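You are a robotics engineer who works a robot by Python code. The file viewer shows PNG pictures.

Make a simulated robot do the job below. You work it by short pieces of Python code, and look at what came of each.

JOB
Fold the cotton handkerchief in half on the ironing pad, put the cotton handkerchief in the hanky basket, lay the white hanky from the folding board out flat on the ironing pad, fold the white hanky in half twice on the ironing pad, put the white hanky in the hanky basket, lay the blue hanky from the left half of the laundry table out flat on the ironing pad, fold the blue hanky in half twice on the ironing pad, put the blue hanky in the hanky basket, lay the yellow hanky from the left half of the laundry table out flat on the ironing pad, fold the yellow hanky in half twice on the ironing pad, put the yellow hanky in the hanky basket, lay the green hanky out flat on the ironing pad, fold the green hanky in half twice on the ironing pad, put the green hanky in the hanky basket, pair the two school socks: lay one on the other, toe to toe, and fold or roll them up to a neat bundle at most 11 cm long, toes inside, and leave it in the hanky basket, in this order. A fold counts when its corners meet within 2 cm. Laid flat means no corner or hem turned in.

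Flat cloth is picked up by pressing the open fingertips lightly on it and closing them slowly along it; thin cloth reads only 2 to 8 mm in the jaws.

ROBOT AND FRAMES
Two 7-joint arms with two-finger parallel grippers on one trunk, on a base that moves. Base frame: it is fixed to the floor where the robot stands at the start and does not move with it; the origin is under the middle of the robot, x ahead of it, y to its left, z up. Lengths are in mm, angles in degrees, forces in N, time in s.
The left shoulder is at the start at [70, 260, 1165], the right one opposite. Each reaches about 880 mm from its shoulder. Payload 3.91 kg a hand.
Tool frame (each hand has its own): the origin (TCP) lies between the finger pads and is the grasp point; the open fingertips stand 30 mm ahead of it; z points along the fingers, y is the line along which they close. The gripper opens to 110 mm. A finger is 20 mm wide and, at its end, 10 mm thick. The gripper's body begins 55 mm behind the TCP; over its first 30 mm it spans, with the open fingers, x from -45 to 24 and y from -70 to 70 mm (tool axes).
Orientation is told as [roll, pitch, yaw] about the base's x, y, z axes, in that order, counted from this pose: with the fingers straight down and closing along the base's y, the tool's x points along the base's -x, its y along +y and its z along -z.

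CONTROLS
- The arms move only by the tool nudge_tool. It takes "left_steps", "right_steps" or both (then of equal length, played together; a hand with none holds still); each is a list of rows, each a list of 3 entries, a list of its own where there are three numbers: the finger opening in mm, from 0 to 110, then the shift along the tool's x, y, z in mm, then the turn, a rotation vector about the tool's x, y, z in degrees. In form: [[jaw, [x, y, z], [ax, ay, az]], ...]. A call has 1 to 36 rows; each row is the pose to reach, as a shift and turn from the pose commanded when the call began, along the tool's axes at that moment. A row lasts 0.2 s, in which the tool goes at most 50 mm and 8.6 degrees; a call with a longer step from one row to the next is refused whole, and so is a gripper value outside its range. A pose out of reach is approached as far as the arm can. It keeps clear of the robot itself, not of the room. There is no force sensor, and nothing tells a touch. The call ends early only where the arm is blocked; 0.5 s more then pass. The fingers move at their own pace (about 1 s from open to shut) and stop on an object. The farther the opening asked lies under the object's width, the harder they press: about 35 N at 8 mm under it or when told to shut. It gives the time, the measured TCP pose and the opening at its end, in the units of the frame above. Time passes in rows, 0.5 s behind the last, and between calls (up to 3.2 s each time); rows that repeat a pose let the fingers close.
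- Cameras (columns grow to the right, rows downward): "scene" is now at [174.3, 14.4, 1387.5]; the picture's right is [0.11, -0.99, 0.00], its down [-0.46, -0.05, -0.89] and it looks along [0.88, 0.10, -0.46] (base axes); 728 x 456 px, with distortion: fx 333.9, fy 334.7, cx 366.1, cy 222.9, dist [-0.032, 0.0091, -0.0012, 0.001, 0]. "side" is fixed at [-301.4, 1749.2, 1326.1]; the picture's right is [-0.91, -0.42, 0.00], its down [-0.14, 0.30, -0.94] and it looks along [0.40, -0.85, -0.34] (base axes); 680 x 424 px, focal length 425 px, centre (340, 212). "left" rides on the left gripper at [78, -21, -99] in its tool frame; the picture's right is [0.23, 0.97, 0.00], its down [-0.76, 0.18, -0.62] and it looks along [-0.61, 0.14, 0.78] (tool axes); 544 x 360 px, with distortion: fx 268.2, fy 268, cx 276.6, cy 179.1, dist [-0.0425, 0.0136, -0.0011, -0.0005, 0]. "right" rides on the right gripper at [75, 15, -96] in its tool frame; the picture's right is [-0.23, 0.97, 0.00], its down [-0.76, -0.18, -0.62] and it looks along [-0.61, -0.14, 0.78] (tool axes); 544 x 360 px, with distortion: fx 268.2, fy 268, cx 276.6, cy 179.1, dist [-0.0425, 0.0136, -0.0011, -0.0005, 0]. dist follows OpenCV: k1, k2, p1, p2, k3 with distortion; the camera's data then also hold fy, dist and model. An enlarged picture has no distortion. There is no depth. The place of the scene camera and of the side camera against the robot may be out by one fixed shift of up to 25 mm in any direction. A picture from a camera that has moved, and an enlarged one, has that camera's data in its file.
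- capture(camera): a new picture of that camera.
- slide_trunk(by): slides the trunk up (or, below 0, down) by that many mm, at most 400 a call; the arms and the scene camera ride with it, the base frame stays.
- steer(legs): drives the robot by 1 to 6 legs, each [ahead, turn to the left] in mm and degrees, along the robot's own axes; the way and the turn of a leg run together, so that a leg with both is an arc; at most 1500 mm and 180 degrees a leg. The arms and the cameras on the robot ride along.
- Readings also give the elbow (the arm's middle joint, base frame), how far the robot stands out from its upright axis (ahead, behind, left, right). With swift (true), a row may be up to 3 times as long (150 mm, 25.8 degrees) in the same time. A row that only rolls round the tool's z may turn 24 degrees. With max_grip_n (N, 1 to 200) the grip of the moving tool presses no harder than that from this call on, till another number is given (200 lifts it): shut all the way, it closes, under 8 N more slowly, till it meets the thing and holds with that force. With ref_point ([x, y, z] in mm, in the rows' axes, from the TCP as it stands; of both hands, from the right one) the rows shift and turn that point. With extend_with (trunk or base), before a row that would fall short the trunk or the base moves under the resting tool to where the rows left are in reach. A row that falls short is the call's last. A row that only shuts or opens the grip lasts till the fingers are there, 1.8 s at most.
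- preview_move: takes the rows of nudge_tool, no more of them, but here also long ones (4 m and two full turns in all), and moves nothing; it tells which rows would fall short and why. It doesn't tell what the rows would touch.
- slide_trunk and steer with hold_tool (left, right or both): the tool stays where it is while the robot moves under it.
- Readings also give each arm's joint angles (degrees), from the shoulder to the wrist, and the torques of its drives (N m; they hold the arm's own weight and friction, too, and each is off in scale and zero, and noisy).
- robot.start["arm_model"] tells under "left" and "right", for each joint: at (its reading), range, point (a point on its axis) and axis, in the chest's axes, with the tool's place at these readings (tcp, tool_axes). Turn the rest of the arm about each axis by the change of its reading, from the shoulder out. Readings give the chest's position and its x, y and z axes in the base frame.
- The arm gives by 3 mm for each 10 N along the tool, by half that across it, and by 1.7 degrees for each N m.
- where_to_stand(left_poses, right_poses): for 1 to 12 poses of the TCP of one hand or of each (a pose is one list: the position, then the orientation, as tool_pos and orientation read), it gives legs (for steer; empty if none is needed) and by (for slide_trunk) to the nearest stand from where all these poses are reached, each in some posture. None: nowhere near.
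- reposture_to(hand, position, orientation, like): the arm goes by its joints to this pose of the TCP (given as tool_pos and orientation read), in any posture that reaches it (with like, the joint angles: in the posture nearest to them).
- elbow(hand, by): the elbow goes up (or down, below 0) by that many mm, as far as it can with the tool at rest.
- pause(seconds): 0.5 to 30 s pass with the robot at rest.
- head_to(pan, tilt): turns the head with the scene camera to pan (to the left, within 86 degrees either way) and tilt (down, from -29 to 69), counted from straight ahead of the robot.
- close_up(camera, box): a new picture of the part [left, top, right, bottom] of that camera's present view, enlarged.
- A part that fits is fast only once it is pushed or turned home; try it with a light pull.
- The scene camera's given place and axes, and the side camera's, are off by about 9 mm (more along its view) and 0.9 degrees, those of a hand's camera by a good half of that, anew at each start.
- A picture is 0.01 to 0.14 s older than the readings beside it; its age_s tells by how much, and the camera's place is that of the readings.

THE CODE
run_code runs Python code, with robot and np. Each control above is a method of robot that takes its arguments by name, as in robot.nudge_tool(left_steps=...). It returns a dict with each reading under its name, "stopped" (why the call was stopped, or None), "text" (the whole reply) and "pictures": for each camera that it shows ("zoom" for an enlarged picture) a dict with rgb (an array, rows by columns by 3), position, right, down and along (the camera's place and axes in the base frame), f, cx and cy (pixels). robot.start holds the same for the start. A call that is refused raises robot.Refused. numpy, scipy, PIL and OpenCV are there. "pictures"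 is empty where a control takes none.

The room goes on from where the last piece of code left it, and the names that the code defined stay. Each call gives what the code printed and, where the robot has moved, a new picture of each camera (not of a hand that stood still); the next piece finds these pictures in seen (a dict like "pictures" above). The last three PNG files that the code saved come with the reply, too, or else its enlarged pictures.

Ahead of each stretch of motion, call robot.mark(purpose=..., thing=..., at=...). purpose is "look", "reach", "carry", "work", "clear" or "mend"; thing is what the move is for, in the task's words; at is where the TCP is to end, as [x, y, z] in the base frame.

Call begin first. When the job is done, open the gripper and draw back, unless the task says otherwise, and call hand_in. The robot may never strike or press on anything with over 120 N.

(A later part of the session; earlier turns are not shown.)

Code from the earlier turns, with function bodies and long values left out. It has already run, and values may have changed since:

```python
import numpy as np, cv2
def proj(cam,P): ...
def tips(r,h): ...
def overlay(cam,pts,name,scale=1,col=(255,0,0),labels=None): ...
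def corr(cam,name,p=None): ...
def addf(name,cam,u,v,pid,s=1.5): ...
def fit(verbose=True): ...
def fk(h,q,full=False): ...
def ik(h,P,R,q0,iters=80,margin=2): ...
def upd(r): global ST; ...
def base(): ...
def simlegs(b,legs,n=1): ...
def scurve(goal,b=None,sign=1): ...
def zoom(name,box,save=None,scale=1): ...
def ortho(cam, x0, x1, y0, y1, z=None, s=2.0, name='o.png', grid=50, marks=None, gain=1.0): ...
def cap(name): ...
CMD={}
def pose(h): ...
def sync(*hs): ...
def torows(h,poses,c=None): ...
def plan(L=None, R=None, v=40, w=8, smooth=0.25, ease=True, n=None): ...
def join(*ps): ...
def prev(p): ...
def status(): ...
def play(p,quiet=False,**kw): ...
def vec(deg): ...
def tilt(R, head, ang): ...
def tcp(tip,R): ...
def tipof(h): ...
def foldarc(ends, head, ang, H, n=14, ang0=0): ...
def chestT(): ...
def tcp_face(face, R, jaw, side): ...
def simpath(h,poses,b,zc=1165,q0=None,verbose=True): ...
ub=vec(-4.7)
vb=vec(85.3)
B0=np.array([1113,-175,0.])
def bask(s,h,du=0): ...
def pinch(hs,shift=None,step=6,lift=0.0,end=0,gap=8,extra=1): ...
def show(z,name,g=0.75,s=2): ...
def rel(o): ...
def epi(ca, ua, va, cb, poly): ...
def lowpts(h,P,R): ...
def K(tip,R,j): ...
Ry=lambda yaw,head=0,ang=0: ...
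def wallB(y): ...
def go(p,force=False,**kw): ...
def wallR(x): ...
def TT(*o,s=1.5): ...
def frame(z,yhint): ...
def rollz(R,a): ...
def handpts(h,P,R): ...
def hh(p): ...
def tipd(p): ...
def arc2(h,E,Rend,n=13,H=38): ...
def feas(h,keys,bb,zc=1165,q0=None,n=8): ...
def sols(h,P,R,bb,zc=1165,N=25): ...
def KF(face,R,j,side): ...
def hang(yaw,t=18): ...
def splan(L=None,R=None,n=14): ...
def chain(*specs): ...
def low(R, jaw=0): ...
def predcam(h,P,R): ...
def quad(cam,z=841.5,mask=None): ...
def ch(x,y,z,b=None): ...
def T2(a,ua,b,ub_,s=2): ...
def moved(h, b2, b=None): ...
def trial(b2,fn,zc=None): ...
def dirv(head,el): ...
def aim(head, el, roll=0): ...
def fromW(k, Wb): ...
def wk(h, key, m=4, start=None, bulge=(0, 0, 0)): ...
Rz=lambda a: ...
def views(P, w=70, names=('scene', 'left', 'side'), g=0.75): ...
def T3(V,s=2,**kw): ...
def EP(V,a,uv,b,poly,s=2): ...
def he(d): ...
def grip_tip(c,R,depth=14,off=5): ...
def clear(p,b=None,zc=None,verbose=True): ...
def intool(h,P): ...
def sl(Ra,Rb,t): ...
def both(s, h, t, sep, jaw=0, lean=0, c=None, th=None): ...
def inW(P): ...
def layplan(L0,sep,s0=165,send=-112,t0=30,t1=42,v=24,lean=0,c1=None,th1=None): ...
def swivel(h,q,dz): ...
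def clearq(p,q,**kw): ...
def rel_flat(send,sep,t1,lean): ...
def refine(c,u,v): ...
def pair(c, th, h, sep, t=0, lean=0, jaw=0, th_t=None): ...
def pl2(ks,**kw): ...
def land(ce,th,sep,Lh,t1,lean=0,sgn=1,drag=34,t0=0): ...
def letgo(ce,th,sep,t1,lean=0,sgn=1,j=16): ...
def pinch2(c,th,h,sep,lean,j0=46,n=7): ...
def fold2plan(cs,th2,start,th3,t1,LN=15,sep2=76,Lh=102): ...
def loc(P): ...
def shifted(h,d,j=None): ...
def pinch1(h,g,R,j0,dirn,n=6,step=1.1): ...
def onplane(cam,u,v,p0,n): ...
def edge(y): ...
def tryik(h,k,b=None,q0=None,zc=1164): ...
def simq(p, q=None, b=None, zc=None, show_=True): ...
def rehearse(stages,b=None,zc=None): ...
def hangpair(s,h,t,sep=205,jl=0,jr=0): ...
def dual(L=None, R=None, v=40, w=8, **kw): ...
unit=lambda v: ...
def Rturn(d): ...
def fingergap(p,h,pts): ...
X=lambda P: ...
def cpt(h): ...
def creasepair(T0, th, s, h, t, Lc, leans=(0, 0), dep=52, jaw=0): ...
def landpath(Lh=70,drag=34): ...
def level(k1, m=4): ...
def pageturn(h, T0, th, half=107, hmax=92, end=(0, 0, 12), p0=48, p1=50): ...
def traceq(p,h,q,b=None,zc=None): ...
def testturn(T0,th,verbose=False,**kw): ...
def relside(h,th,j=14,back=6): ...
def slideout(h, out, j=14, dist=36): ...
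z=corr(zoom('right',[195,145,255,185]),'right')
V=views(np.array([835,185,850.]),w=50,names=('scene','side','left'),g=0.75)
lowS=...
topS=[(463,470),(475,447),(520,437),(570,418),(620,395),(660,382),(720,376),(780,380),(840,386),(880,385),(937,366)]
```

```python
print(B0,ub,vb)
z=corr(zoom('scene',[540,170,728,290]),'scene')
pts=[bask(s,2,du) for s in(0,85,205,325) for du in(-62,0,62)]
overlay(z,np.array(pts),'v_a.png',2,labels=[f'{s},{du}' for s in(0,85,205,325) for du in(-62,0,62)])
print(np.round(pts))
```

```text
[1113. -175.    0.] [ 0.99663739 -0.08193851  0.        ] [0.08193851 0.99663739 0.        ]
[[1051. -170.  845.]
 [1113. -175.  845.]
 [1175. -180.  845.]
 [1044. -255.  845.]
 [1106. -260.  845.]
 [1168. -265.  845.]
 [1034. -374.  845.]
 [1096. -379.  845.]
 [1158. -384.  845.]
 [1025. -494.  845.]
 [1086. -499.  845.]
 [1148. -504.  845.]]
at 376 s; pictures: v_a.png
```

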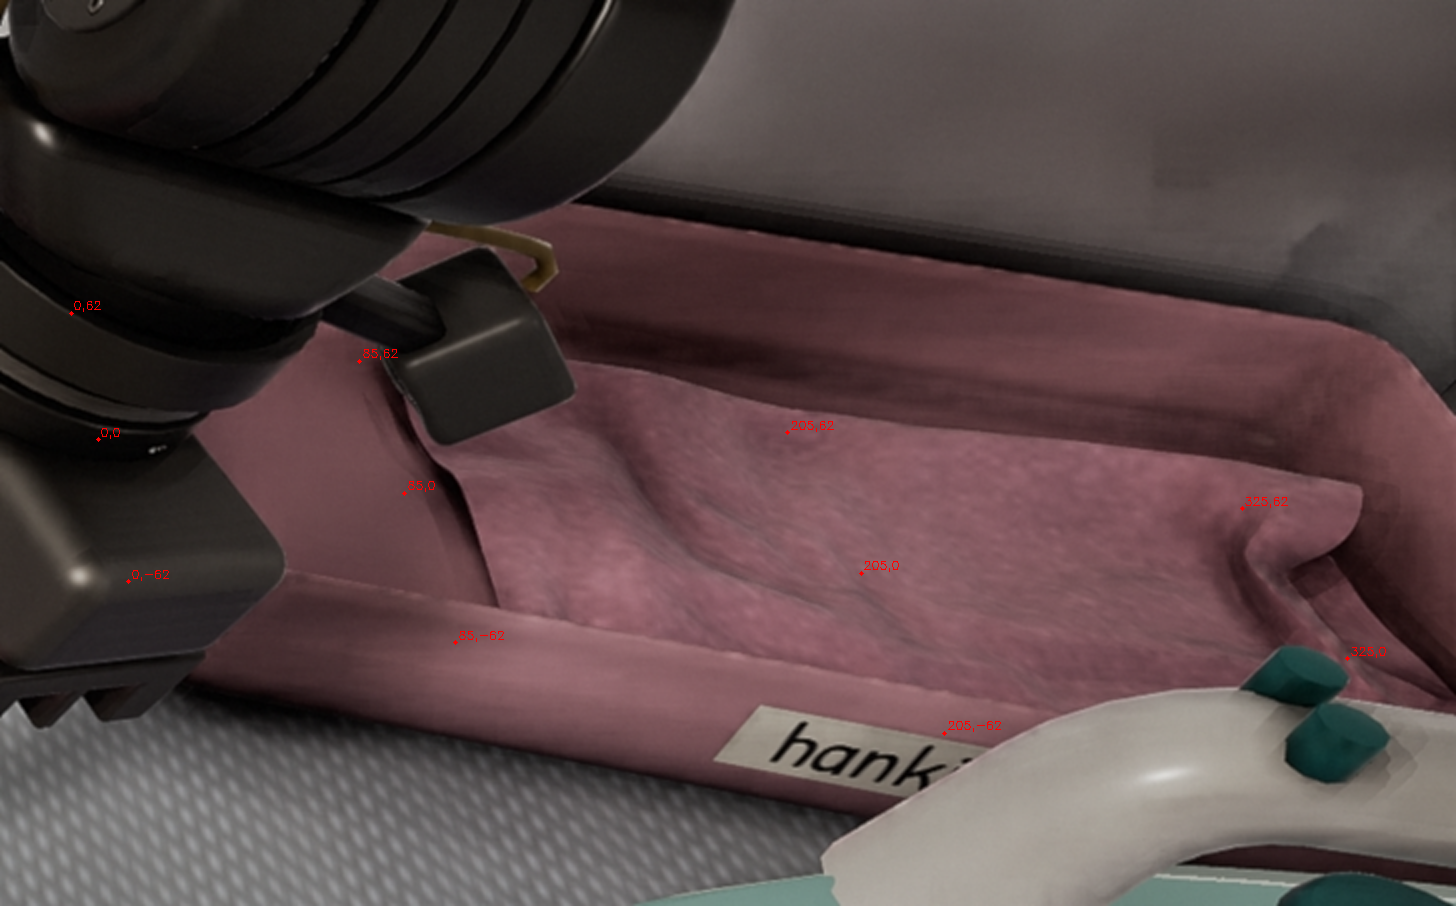

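```python
def KQ(Q,R,j):
    # key from the middle of the lower finger's inner tip edge
    n=R[:,1]*np.sign(R[2,1]);return K(np.array(Q,float)+n*j/2,R,j)
def spat(xy,hd,pit,j,rl=90,dz=0): return KQ((xy[0],xy[1],840+10*np.cos(np.radians(pit))-1.7+dz),aim(hd,-pit,rl),j)
_go=go
def go(p,force=False,minhh=15,**kw):
    m=min(hh(p))
    if m<minhh: raise RuntimeError(f'hands only {m} apart')
    return _go(p,force,**kw)
def keypt(k,h): return k
hd=4
Rpin=Ry(-178,-90,15)
Rb=lambda t,fw=6:tilt(tilt(Ry(-4.7),-94.7,t),-4.7,fw)
def bland(s_tip,du=0,h0=6,Lh=98,drag=18,t0=14,t1=27,fw=6):
    D=Lh+drag
    return [K(bask(s_tip+s,h0+h,du),Rb(t0+(t1-t0)*f,fw),0) for s,h,f in[(D+4,Lh+26,0),(D-10,Lh+2,0.1),(D-38,Lh-16,0.25),(D*0.42,Lh*0.5,0.6),(18,24,0.9),(0,12,1)]]
st=[('in',lambda:dual(L=[K((880,260,925),sl(CMD['left'][1],Rpin,0.7),8),K((918,197,868),Rpin,0),K((918,196,845.8),Rpin,0)],
                      R=[K((830,100,920),sl(CMD['right'][1],aim(hd,-46,90),0.55),40),spat((805,200),hd,46,40,dz=18),spat((819,206),hd,46,40)],v=36)),
('slide',lambda:plan(R=[spat((848,208),hd,38,40),spat((848,208),hd,38,0)])),
('off',lambda:plan(L=[K((900,330,960),Rpin,0)])),
('carry',lambda:plan(R=[K((900,190,930),aim(hd,-55,90),0),K((960,80,1030),Ry(70,0,22),0),K((1060,-250,1040),Ry(15,-40,12),0),bland(200)[0]],v=45)),
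('land',lambda:plan(R=bland(200)[1:],v=22))]
rehearse(st)
```

```text
in 9 rows, hh 34
left {'wall': 692, 'back': 231, 'shelf': 203, 'top': 66, 'err': 0} end q [  98.    3. -114.   74.  -56.   20.  -22.] elbow [ 746.  429. 1202.]
right {'wall': 215, 'back': 297, 'shelf': 151, 'top': 28, 'err': 2} end q [ 104.  -23. -123.  110.  -84.  -29.  143.] elbow [ 760.   82. 1231.]
   left margin [55, 26, 33, 29, 22, 94, 150] err 0.1
   right margin [49, 0, 21, 14, 0, 86, 26] err 2.4
slide 5 rows, hh 33
right {'wall': 430, 'back': 410, 'shelf': 233, 'top': -1, 'err': 17} end q [ 101.  -23. -127.  108.  -84.  -37.  144.] elbow [ 765.   82. 1211.]
   right margin [66, 0, 20, 35, 0, 78, 28] err 16.9
off 6 rows, hh 45
left {'wall': 708, 'back': 234, 'shelf': 168, 'top': 79, 'err': 0} end q [ 111.   21. -113.   85.  -63.   29.  -29.] elbow [ 693.  536. 1284.]
   left margin [59, 29, 34, 59, 21, 86, 143] err 0.5
carry 21 rows, hh 56
right {'wall': 19, 'back': 71, 'shelf': 32, 'top': 25, 'err': 31} end q [ 109.   38. -147.   31.  -66.   30.  102.] elbow [ 793. -310. 1241.]
   right margin [49, 0, 0, 22, 0, 81, 29] err 30.9
land 10 rows, hh 534
right {'wall': 26, 'back': 68, 'shelf': 234, 'top': 58, 'err': 28} end q [  90.   20. -147.   17.  -71.   26.  112.] elbow [ 837. -193. 1137.]
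   right margin [62, 43, 0, 15, 13, 85, 60] err 27.9
at 376 s; pictures: none, as the robot has not moved
```

```python
def bland(s_tip,lam,du=0,h0=6,Lh=98,drag=16,t0=16,t1=30):
    # the square hangs from its near edge; lam: angle of the fingers against the square's side
    D=Lh+drag;out=[]
    for s,h,f in[(D+4,Lh+26,0),(D-10,Lh+2,0.1),(D-38,Lh-16,0.25),(D*0.42,Lh*0.5,0.6),(18,24,0.9),(0,12,1)]:
        Rhang=tilt(tilt(Ry(-4.7),-4.7,lam),-94.7,t0);Rflat=aim(-94.7+lam,t1-90,90)
        out.append(K(bask(s_tip+s,h0+h,du),sl(Rhang,Rflat,f*0.7),0))
    return out
def stages(hd,s_tip):
    return [('in',lambda:dual(L=[K((880,260,925),sl(CMD['left'][1],Rpin,0.7),8),K((918,197,868),Rpin,0),K((918,196,845.8),Rpin,0)],
                      R=[K((830,100,920),sl(CMD['right'][1],aim(hd,-46,90),0.55),40),spat((803,194),hd,46,40,dz=18),spat((817,202),hd,46,40)],v=36)),
('slide',lambda:plan(R=[spat((848,203),hd,38,40),spat((848,203),hd,38,0)])),
('off',lambda:plan(L=[K((900,330,960),Rpin,0)])),
('carry',lambda:plan(R=[K((900,190,930),aim(hd,-55,90),0),K((960,80,1030),Ry(70,30,22),0),K((1060,-250,1040),Ry(15,-20,22),0),bland(s_tip,hd+1)[0]],v=45)),
('land',lambda:plan(R=bland(s_tip,hd+1)[1:],v=22))]
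b=base()
for dh,hd_ in((0,25),(12,22)):
    b2=b+np.array([0,0,dh]);sv=dict(CMD)
    for h in sv: CMD[h]=moved(h,b2)
    print('=== turn',dh,'hd',hd_)
    try: rehearse(stages(hd_,200),b=b2)
    finally: CMD.update(sv)
```

```text
=== turn 0 hd 25
in 9 rows, hh 42
left {'wall': 692, 'back': 231, 'shelf': 203, 'top': 66, 'err': 0} end q [  98.    3. -114.   74.  -56.   20.  -22.] elbow [ 746.  429. 1202.]
right {'wall': 211, 'back': 297, 'shelf': 148, 'top': 28, 'err': 0} end q [ 110.  -17. -130.  120.  -63.  -43.  123.] elbow [ 773.   49. 1265.]
   left margin [55, 26, 33, 29, 22, 94, 150] err 0.1
   right margin [49, 5, 17, 12, 19, 72, 46] err 0.4
slide 5 rows, hh 33
right {'wall': 416, 'back': 399, 'shelf': 206, 'top': -1, 'err': 0} end q [ 105.  -21. -137.  118.  -69.  -53.  132.] elbow [ 768.   70. 1235.]
   right margin [61, 2, 10, 25, 15, 62, 40] err 0.3
off 6 rows, hh 44
left {'wall': 708, 'back': 234, 'shelf': 168, 'top': 79, 'err': 0} end q [ 111.   21. -113.   85.  -63.   29.  -29.] elbow [ 693.  536. 1284.]
   left margin [59, 29, 34, 59, 21, 86, 143] err 0.5
carry 22 rows, hh 68
right {'wall': 20, 'back': 106, 'shelf': 77, 'top': 27, 'err': 0} end q [ 121.   52. -145.   60.  -53.    7.  110.] elbow [ 731. -389. 1268.]
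   right margin [40, 8, 2, 25, 18, 68, 49] err 0.4
land 9 rows, hh 534
right {'wall': 26, 'back': 72, 'shelf': 242, 'top': 57, 'err': 0} end q [ 104.   34. -146.   57.  -56.    6.  113.] elbow [ 810. -283. 1219.]
   right margin [51, 57, 1, 55, 28, 109, 58] err 0.5
=== turn 12 hd 22
in 12 rows, hh 41
left {'wall': 692, 'back': 231, 'shelf': 211, 'top': 66, 'err': 0} end q [  97.  -17. -119.   52.  -55.   33.  -31.] elbow [ 695.  372. 1192.]
right {'wall': 304, 'back': 293, 'shelf': 101, 'top': 28, 'err': 0} end q [ 112.  -19. -140.  130.  -69.  -42.  150.] elbow [ 766.  143. 1277.]
   left margin [54, 6, 28, 28, 22, 81, 141] err 0.2
   right margin [48, 3, 7, 1, 14, 73, 18] err 0.2
slide 5 rows, hh 34
right {'wall': 482, 'back': 406, 'shelf': 223, 'top': -1, 'err': 2} end q [ 104.  -23. -145.  128.  -84.  -50.  165.] elbow [ 763.  163. 1226.]
   right margin [59, 0, 2, 15, 0, 65, 7] err 2.1
off 6 rows, hh 45
left {'wall': 708, 'back': 234, 'shelf': 174, 'top': 79, 'err': 0} end q [ 110.    1. -117.   66.  -61.   39.  -37.] elbow [ 660.  483. 1281.]
   left margin [60, 8, 29, 53, 23, 76, 135] err 0.2
carry 22 rows, hh 66
right {'wall': 20, 'back': 100, 'shelf': 72, 'top': 26, 'err': 0} end q [ 137.   72. -147.   62.  -66.   -3.  100.] elbow [ 744. -401. 1244.]
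   right margin [26, 9, 0, 15, 8, 68, 23] err 0.1
land 9 rows, hh 534
right {'wall': 27, 'back': 71, 'shelf': 243, 'top': 58, 'err': 0} end q [ 111.   55. -146.   69.  -62.   -3.  114.] elbow [ 830. -308. 1226.]
   right margin [35, 75, 0, 62, 19, 111, 58] err 0.3
at 376 s; pictures: none, as the robot has not moved
```

```python
hd=24
p=dual(L=[K((880,260,925),sl(CMD['left'][1],Rpin,0.7),8),K((918,197,868),Rpin,0),K((918,196,846),Rpin,0)],
       R=[K((830,100,920),sl(CMD['right'][1],aim(hd,-47,90),0.55),40),spat((800,192),hd,47,40,dz=18),spat((816,201),hd,47,40,dz=0.5)],v=26,w=7)
print(hh(p))
robot.mark(purpose='reach',thing='white hanky (folded)',at=p['right'][-1][0].tolist())
go(p)
V=views(np.array([835,205,855.]),w=50,names=('left','side','right'),g=0.75)
```

```text
[289, 244, 200, 158, 119, 85, 59, 44, 43, 56, 53, 48]
left {'wall': 692, 'back': 231, 'shelf': 203, 'top': 66, 'err': 0} end q [  98.    3. -114.   74.  -56.   20.  -22.] elbow [ 746.  429. 1203.]
right {'wall': 209, 'back': 293, 'shelf': 147, 'top': 30, 'err': 0} end q [ 110.  -17. -129.  120.  -63.  -41.  123.] elbow [ 773.   49. 1267.]
12 rows; every row is in reach
left [917.4 204.1 875.5] [15.2, -0.4, -178.0] gap 0.0 err [-0.6  0.3  0.5] 0.2 q [98, 4, -113, 74, -56, 20, -22] tq [27.08, 1.69, 7.42, -1.11] elb [746.0, 430.0, 1202.0]
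right [808.8 198.7 882.8] [-43.1, 0.0, 114.1] gap 40.1 err [-1.9  0.1  1.6] 0.1 q [107, -15, -125, 120, -69, -42, 122] tq [18.19, 2.88, 3.87, -1.61] elb [785.0, 36.0, 1251.0]
t 379.2 chest [347.4, 101.9, 1164.0]
at 379 s; pictures: scene, right, left, side, v_left.png, v_side.png, v_right.png
```

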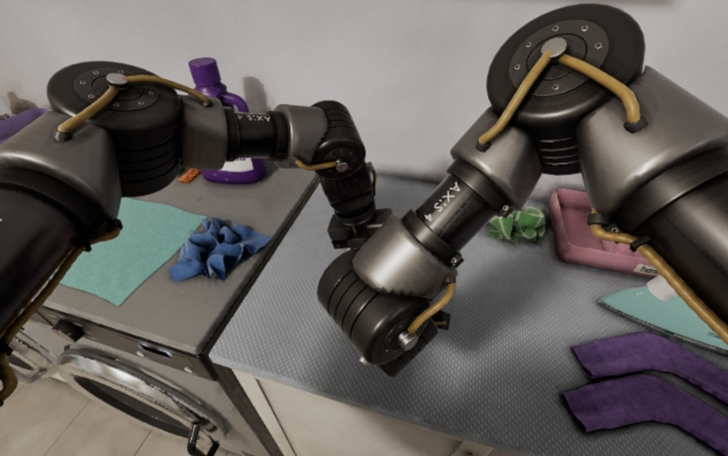

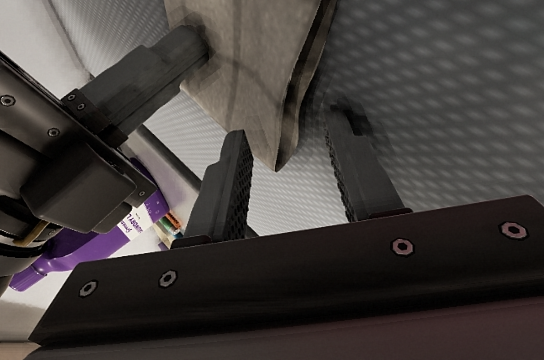

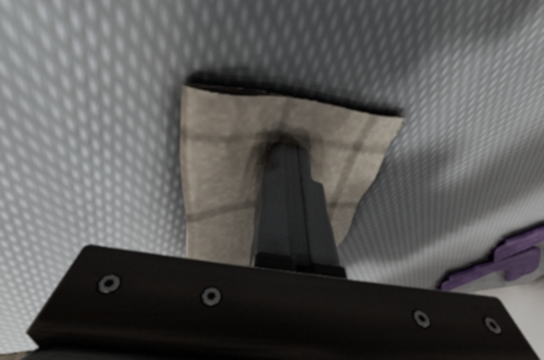

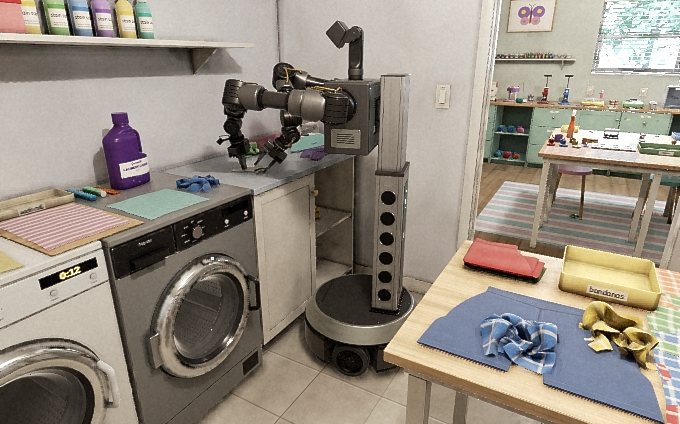

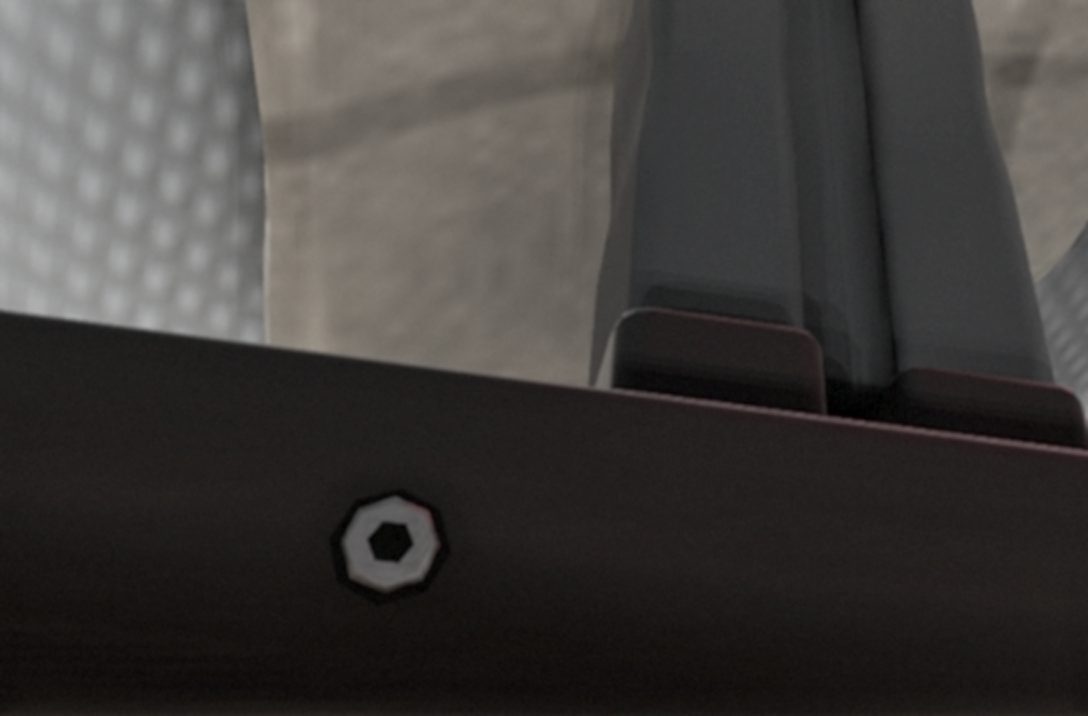

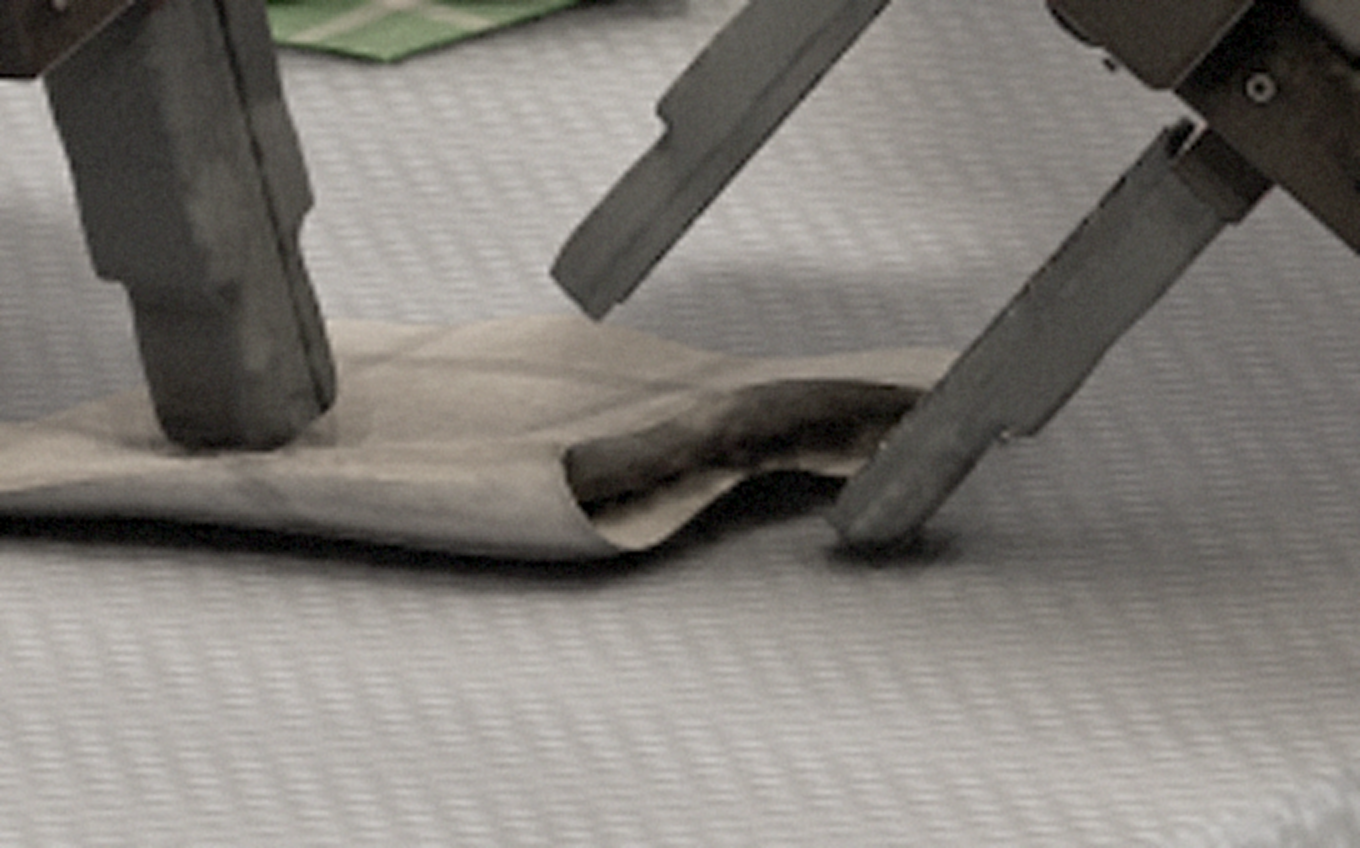

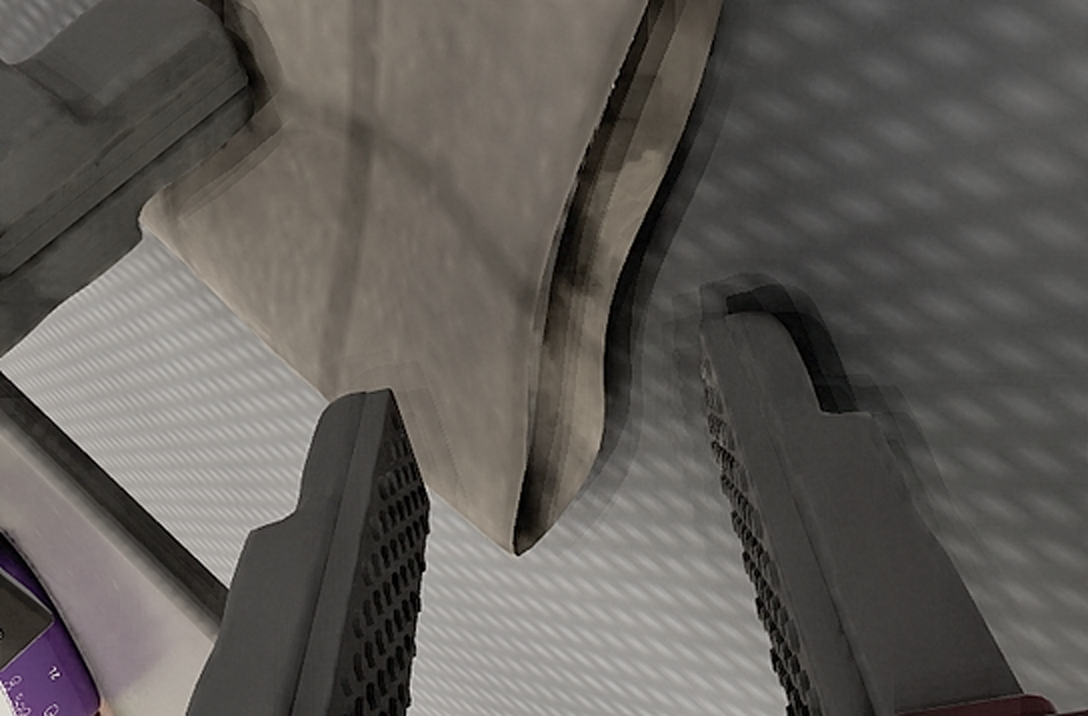

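```python
P_,R_=pose('right');n=R_[:,1]*np.sign(R_[2,1]);Q=P_+30*R_[:,2]-n*20
for s in(-10,10): print((Q+s*R_[:,0]).round(1),(proj(V['side'],Q+s*R_[:,0])*2).round(0),(proj(V['right'],Q+s*R_[:,0])*2).round(0))
lowS=[(600,530),(630,550),(660,541),(690,518),(720,495),(750,476),(790,470),(830,475),(850,478)]
for uv in[(560,515),(590,475),(602,430),(604,370),(608,310),(625,260),(650,210)]: print(uv,EP(V,'right',uv,'side',lowS))
```

```text
[810.1 210.2 847.2] [[826. 518.]] [[712. 459.]]
[818.3 192.  847.2] [[852. 483.]] [[695. 328.]]
(560, 515) (array([830.4, 237.7, 850.9]), np.float64(6.0))
(590, 475) (array([829.4, 230.9, 845.8]), np.float64(0.8))
(602, 430) (array([829. , 220.1, 845.8]), np.float64(0.1))
(604, 370) (array([829.4, 206.2, 848.4]), np.float64(0.1))
(608, 310) (array([830.9, 196.5, 848.1]), np.float64(0.3))
(625, 260) (array([830.6, 188.8, 847. ]), np.float64(0.5))
(650, 210) (array([829.7, 181.8, 845. ]), np.float64(0.2))
at 379 s; pictures: none, as the robot has not moved
```

```python
def spat(xy,hd,pit,j,rl=90,dz=0): return KQ((xy[0],xy[1],840+10*np.cos(np.radians(pit))-0.1+dz),aim(hd,-pit,rl),j)
p={'right':[spat((818,203),hd,54,50,dz=0.5),spat((822,205),hd,61,54),spat((826,206),hd,61,54),spat((830,206),hd,60,54),spat((834,206),hd,54,54,dz=2)]}
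print(hh(p));go(p)
V=views(np.array([835,205,855.]),w=50,names=('side','right'),g=0.75)
```

```text
[29, 8, 4, 2, 11]
Traceback (most recent call last):
  File "code247", line 3, in <module>
    print(hh(p));go(p)
                 ~~^^^
  File "code243", line 8, in go
    if m<minhh: raise RuntimeError(f'hands only {m} apart')
                ^^^^^^^^^^^^^^^^^^^^^^^^^^^^^^^^^^^^^^^^^^^
RuntimeError: hands only 2 apart
at 379 s; pictures: none, as the robot has not moved
```

```python
Rpin2=tilt(Ry(-178,-90,22),-160,13)
def pinkey(xy,R,h=3.4):
    # lowest fingertip corner of the shut hand at xy, h over the pad
    c=np.array([R@np.array([sx*10,sy*10,0]) for sx in(-1,1) for sy in(-1,1)]);c=c[c[:,2].argmin()]
    return K(np.array([xy[0],xy[1],840+h])-c,R,0)
c0=np.array([Rpin@np.array([sx*10,sy*10,0]) for sx in(-1,1) for sy in(-1,1)]);print((tipof('left')+c0).round(1))
L=[pinkey((928,205.5),sl(Rpin,Rpin2,f)) for f in(0.45,0.9,1,1,1)]
p={'left':L,'right':[spat((818,203),hd,53,50,dz=0.5),spat((822,205),hd,60,54),spat((826,206),hd,61,54),spat((830,206),hd,60,54),spat((834,206),hd,54,54,dz=2)]}
print(hh(p),[ (k[0]+30*k[1][:,2]).round(1) for k in L[:3]]);go(p)
V=views(np.array([835,205,855.]),w=50,names=('side','right'),g=0.75)
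```

```text
[[907.7 205.3 843.5]
 [908.4 186.  848.7]
 [927.6 206.  843.3]
 [928.3 186.7 848.5]]
[42, 34, 31, 29, 36] [array([918.8, 195.8, 847.9]), array([919.3, 196.2, 849.6]), array([919.5, 196.3, 850. ])]
left {'wall': 702, 'back': 209, 'shelf': 221, 'top': 45, 'err': 0} end q [  94.    3. -114.   58.  -56.   42.  -30.] elbow [ 748.  424. 1178.]
right {'wall': 385, 'back': 362, 'shelf': 175, 'top': 43, 'err': 0} end q [ 107.   -8. -122.  112.  -61.  -31.  104.] elbow [ 802.   -5. 1256.]
5 rows; every row is in reach
left [924.8 210.1 876.1] [25.9, -12.9, -178.6] gap 0.0 err [-0.5  0.4 -0.1] 0.3 q [94, 3, -114, 59, -56, 41, -30] tq [26.92, 0.86, 6.6, -0.65] elb [748.0, 426.0, 1178.0]
right [836.7 208.2 888.4] [-35.9, 0.0, 114.1] gap 54.1 err [-1.1  0.5  0.5] 0.1 q [106, -8, -121, 112, -62, -31, 104] tq [19.8, 1.83, 5.22, -1.74] elb [804.0, -5.0, 1255.0]
t 380.9 chest [348.0, 102.4, 1164.0]
at 381 s; pictures: scene, right, left, side, v_side.png, v_right.png
```

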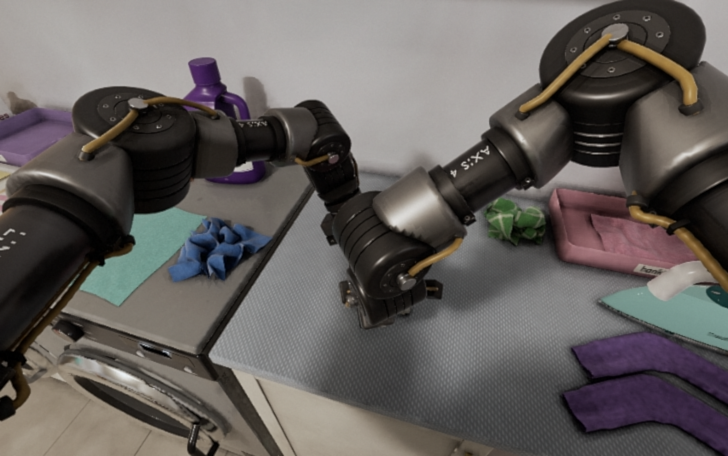

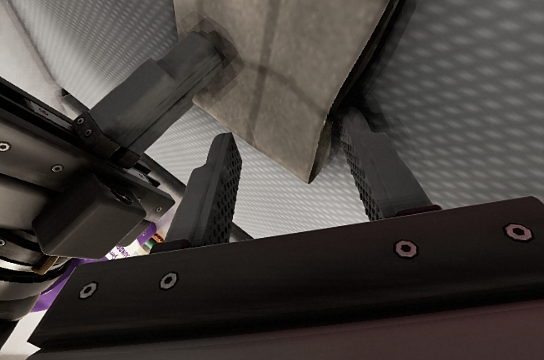

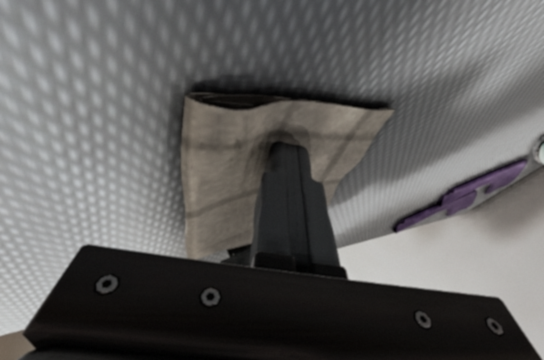

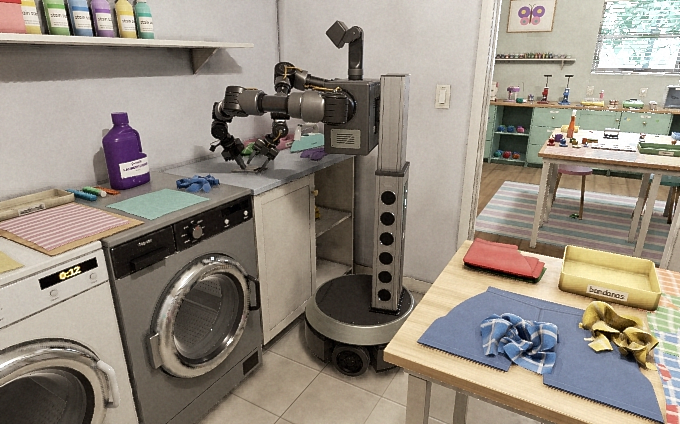

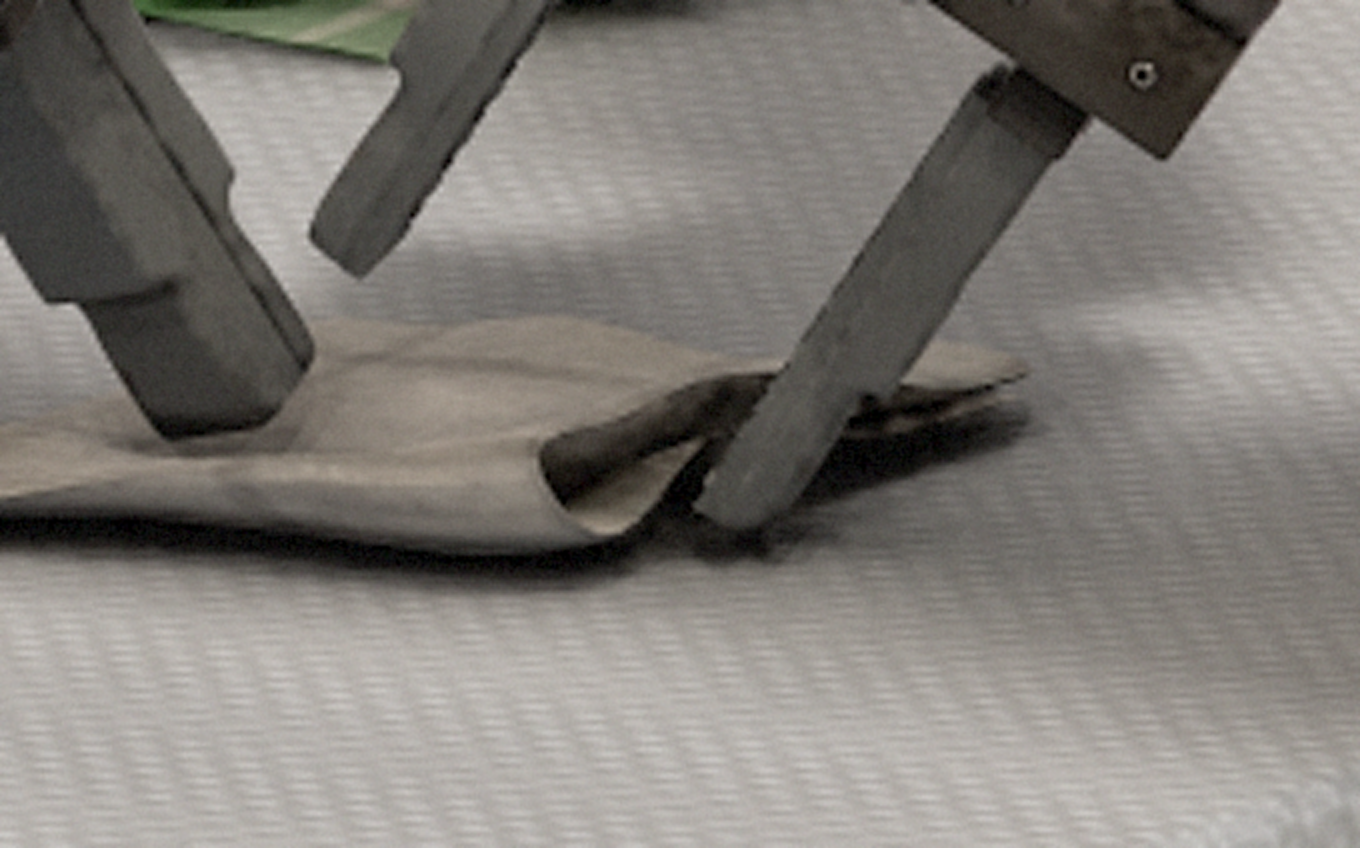

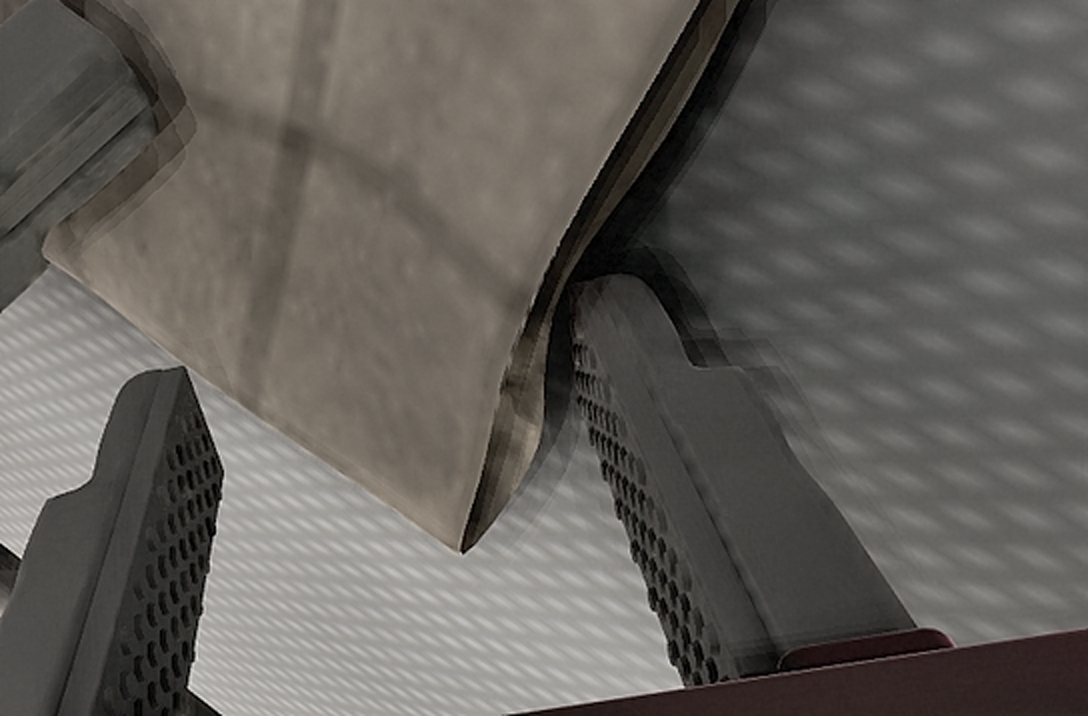

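```python
L=[pinkey((928,205.5),Rpin2,2.4)]*4
p={'left':L,'right':[spat((836,206),hd,47,48,dz=3),spat((841,205),hd,41,42,dz=3),spat((847,204),hd,38,36,dz=2),spat((853,203),hd,38,36,dz=1.5)]}
print(hh(p));go(p)
V=views(np.array([845,205,855.]),w=50,names=('side','right'),g=0.75)
```

```text
[50, 49, 45, 39]
left {'wall': 716, 'back': 209, 'shelf': 223, 'top': 44, 'err': 0} end q [  94.    3. -114.   58.  -56.   41.  -30.] elbow [ 748.  425. 1177.]
right {'wall': 398, 'back': 373, 'shelf': 187, 'top': 17, 'err': 0} end q [ 104.  -15. -130.  117.  -72.  -52.  125.] elbow [ 788.   38. 1234.]
4 rows; every row is in reach
left [925.1 210.  875.5] [25.9, -12.8, -178.6] gap 0.0 err [-0.2  0.3  0.3] 0.4 q [94, 3, -114, 59, -56, 41, -30] tq [26.88, 1.07, 6.62, -1.43] elb [748.0, 426.0, 1178.0]
right [841.4 198.3 883. ] [-52.1, 0.0, 114.2] gap 41.0 err [-0.1  0.4  1.1] 0.2 q [104, -15, -130, 117, -72, -52, 125] tq [17.86, 1.68, 3.98, -1.29] elb [788.0, 38.0, 1235.0]
t 382.5 chest [348.1, 102.2, 1164.8]
at 383 s; pictures: scene, right, side, v_side.png, v_right.png
```

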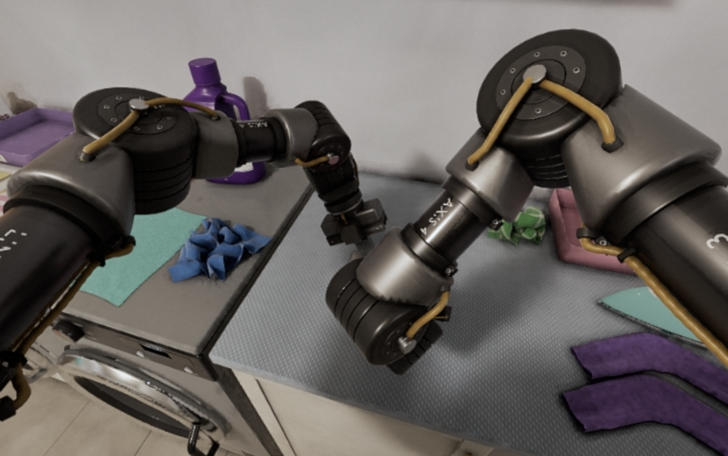

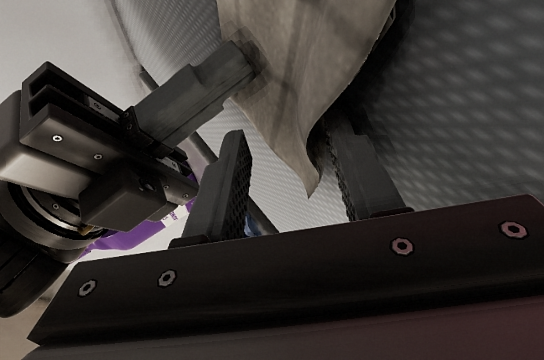

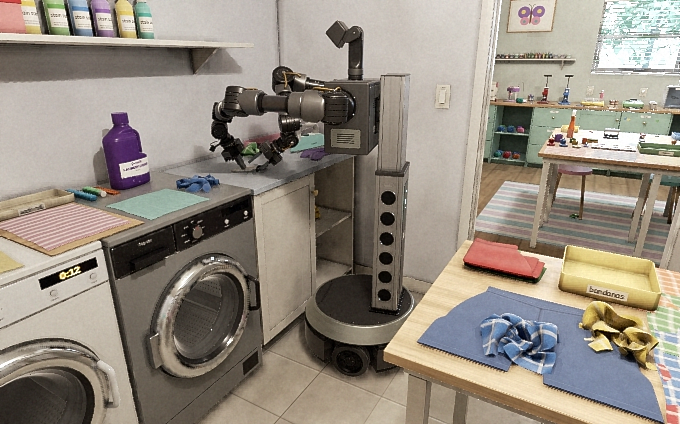

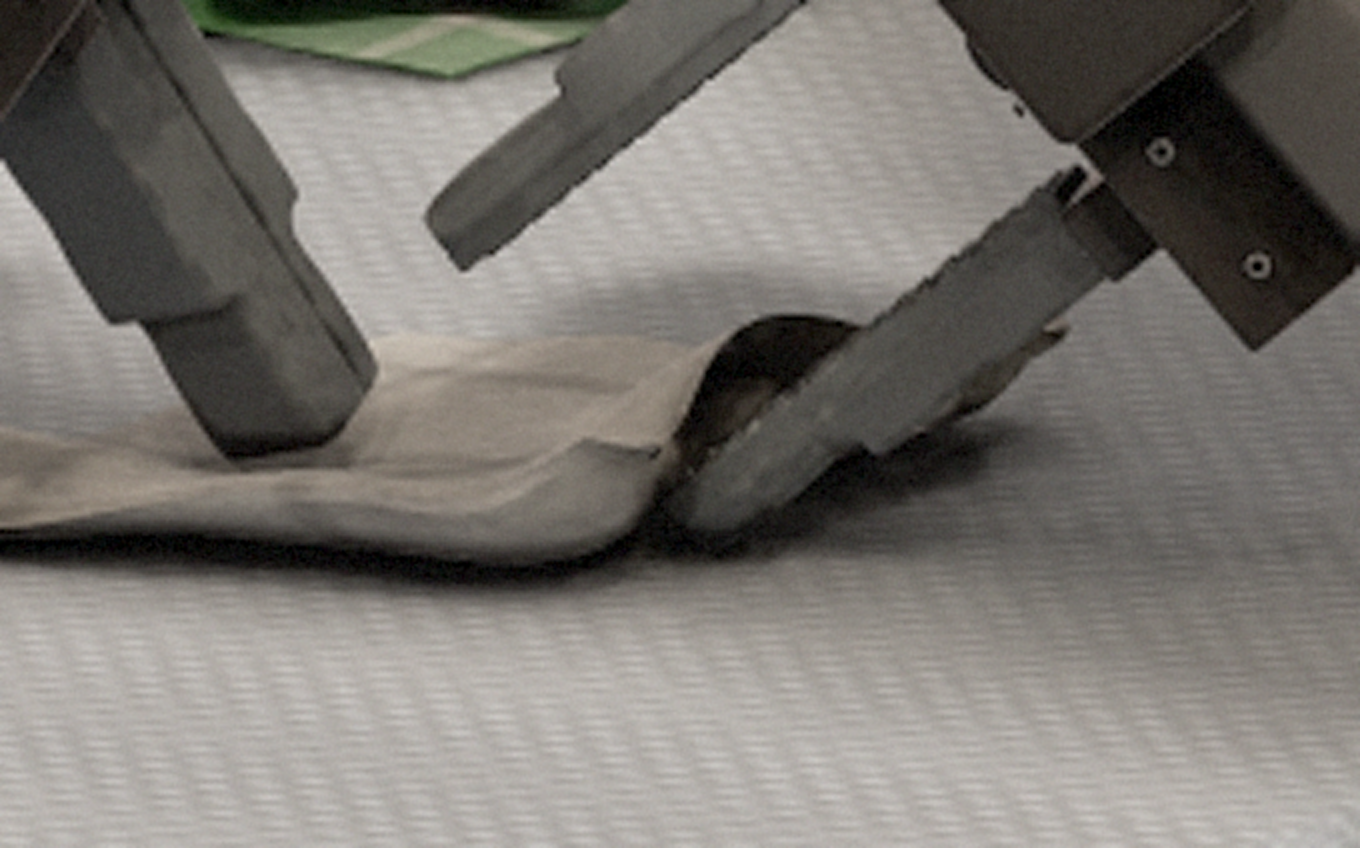

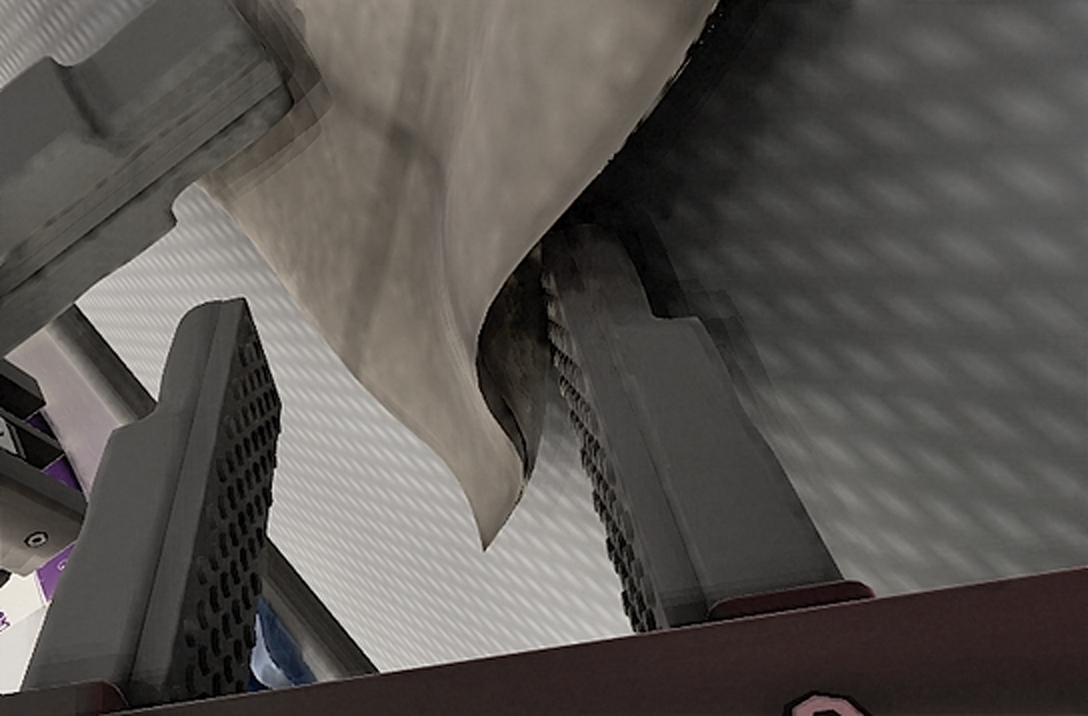

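```python
z=corr(zoom('right',[270,90,390,205]),'right');show(z,'v_right.png',0.45,2);V['right']=z
V2=views(np.array([848,200,858.]),w=28,names=('side',),g=0.5)
z=corr(zoom('right',[330,0,450,100]),'right');show(z,'v_r2.png',0.45,2)
```

```text
at 383 s; pictures: v_right.png, v_side.png, v_r2.png
```

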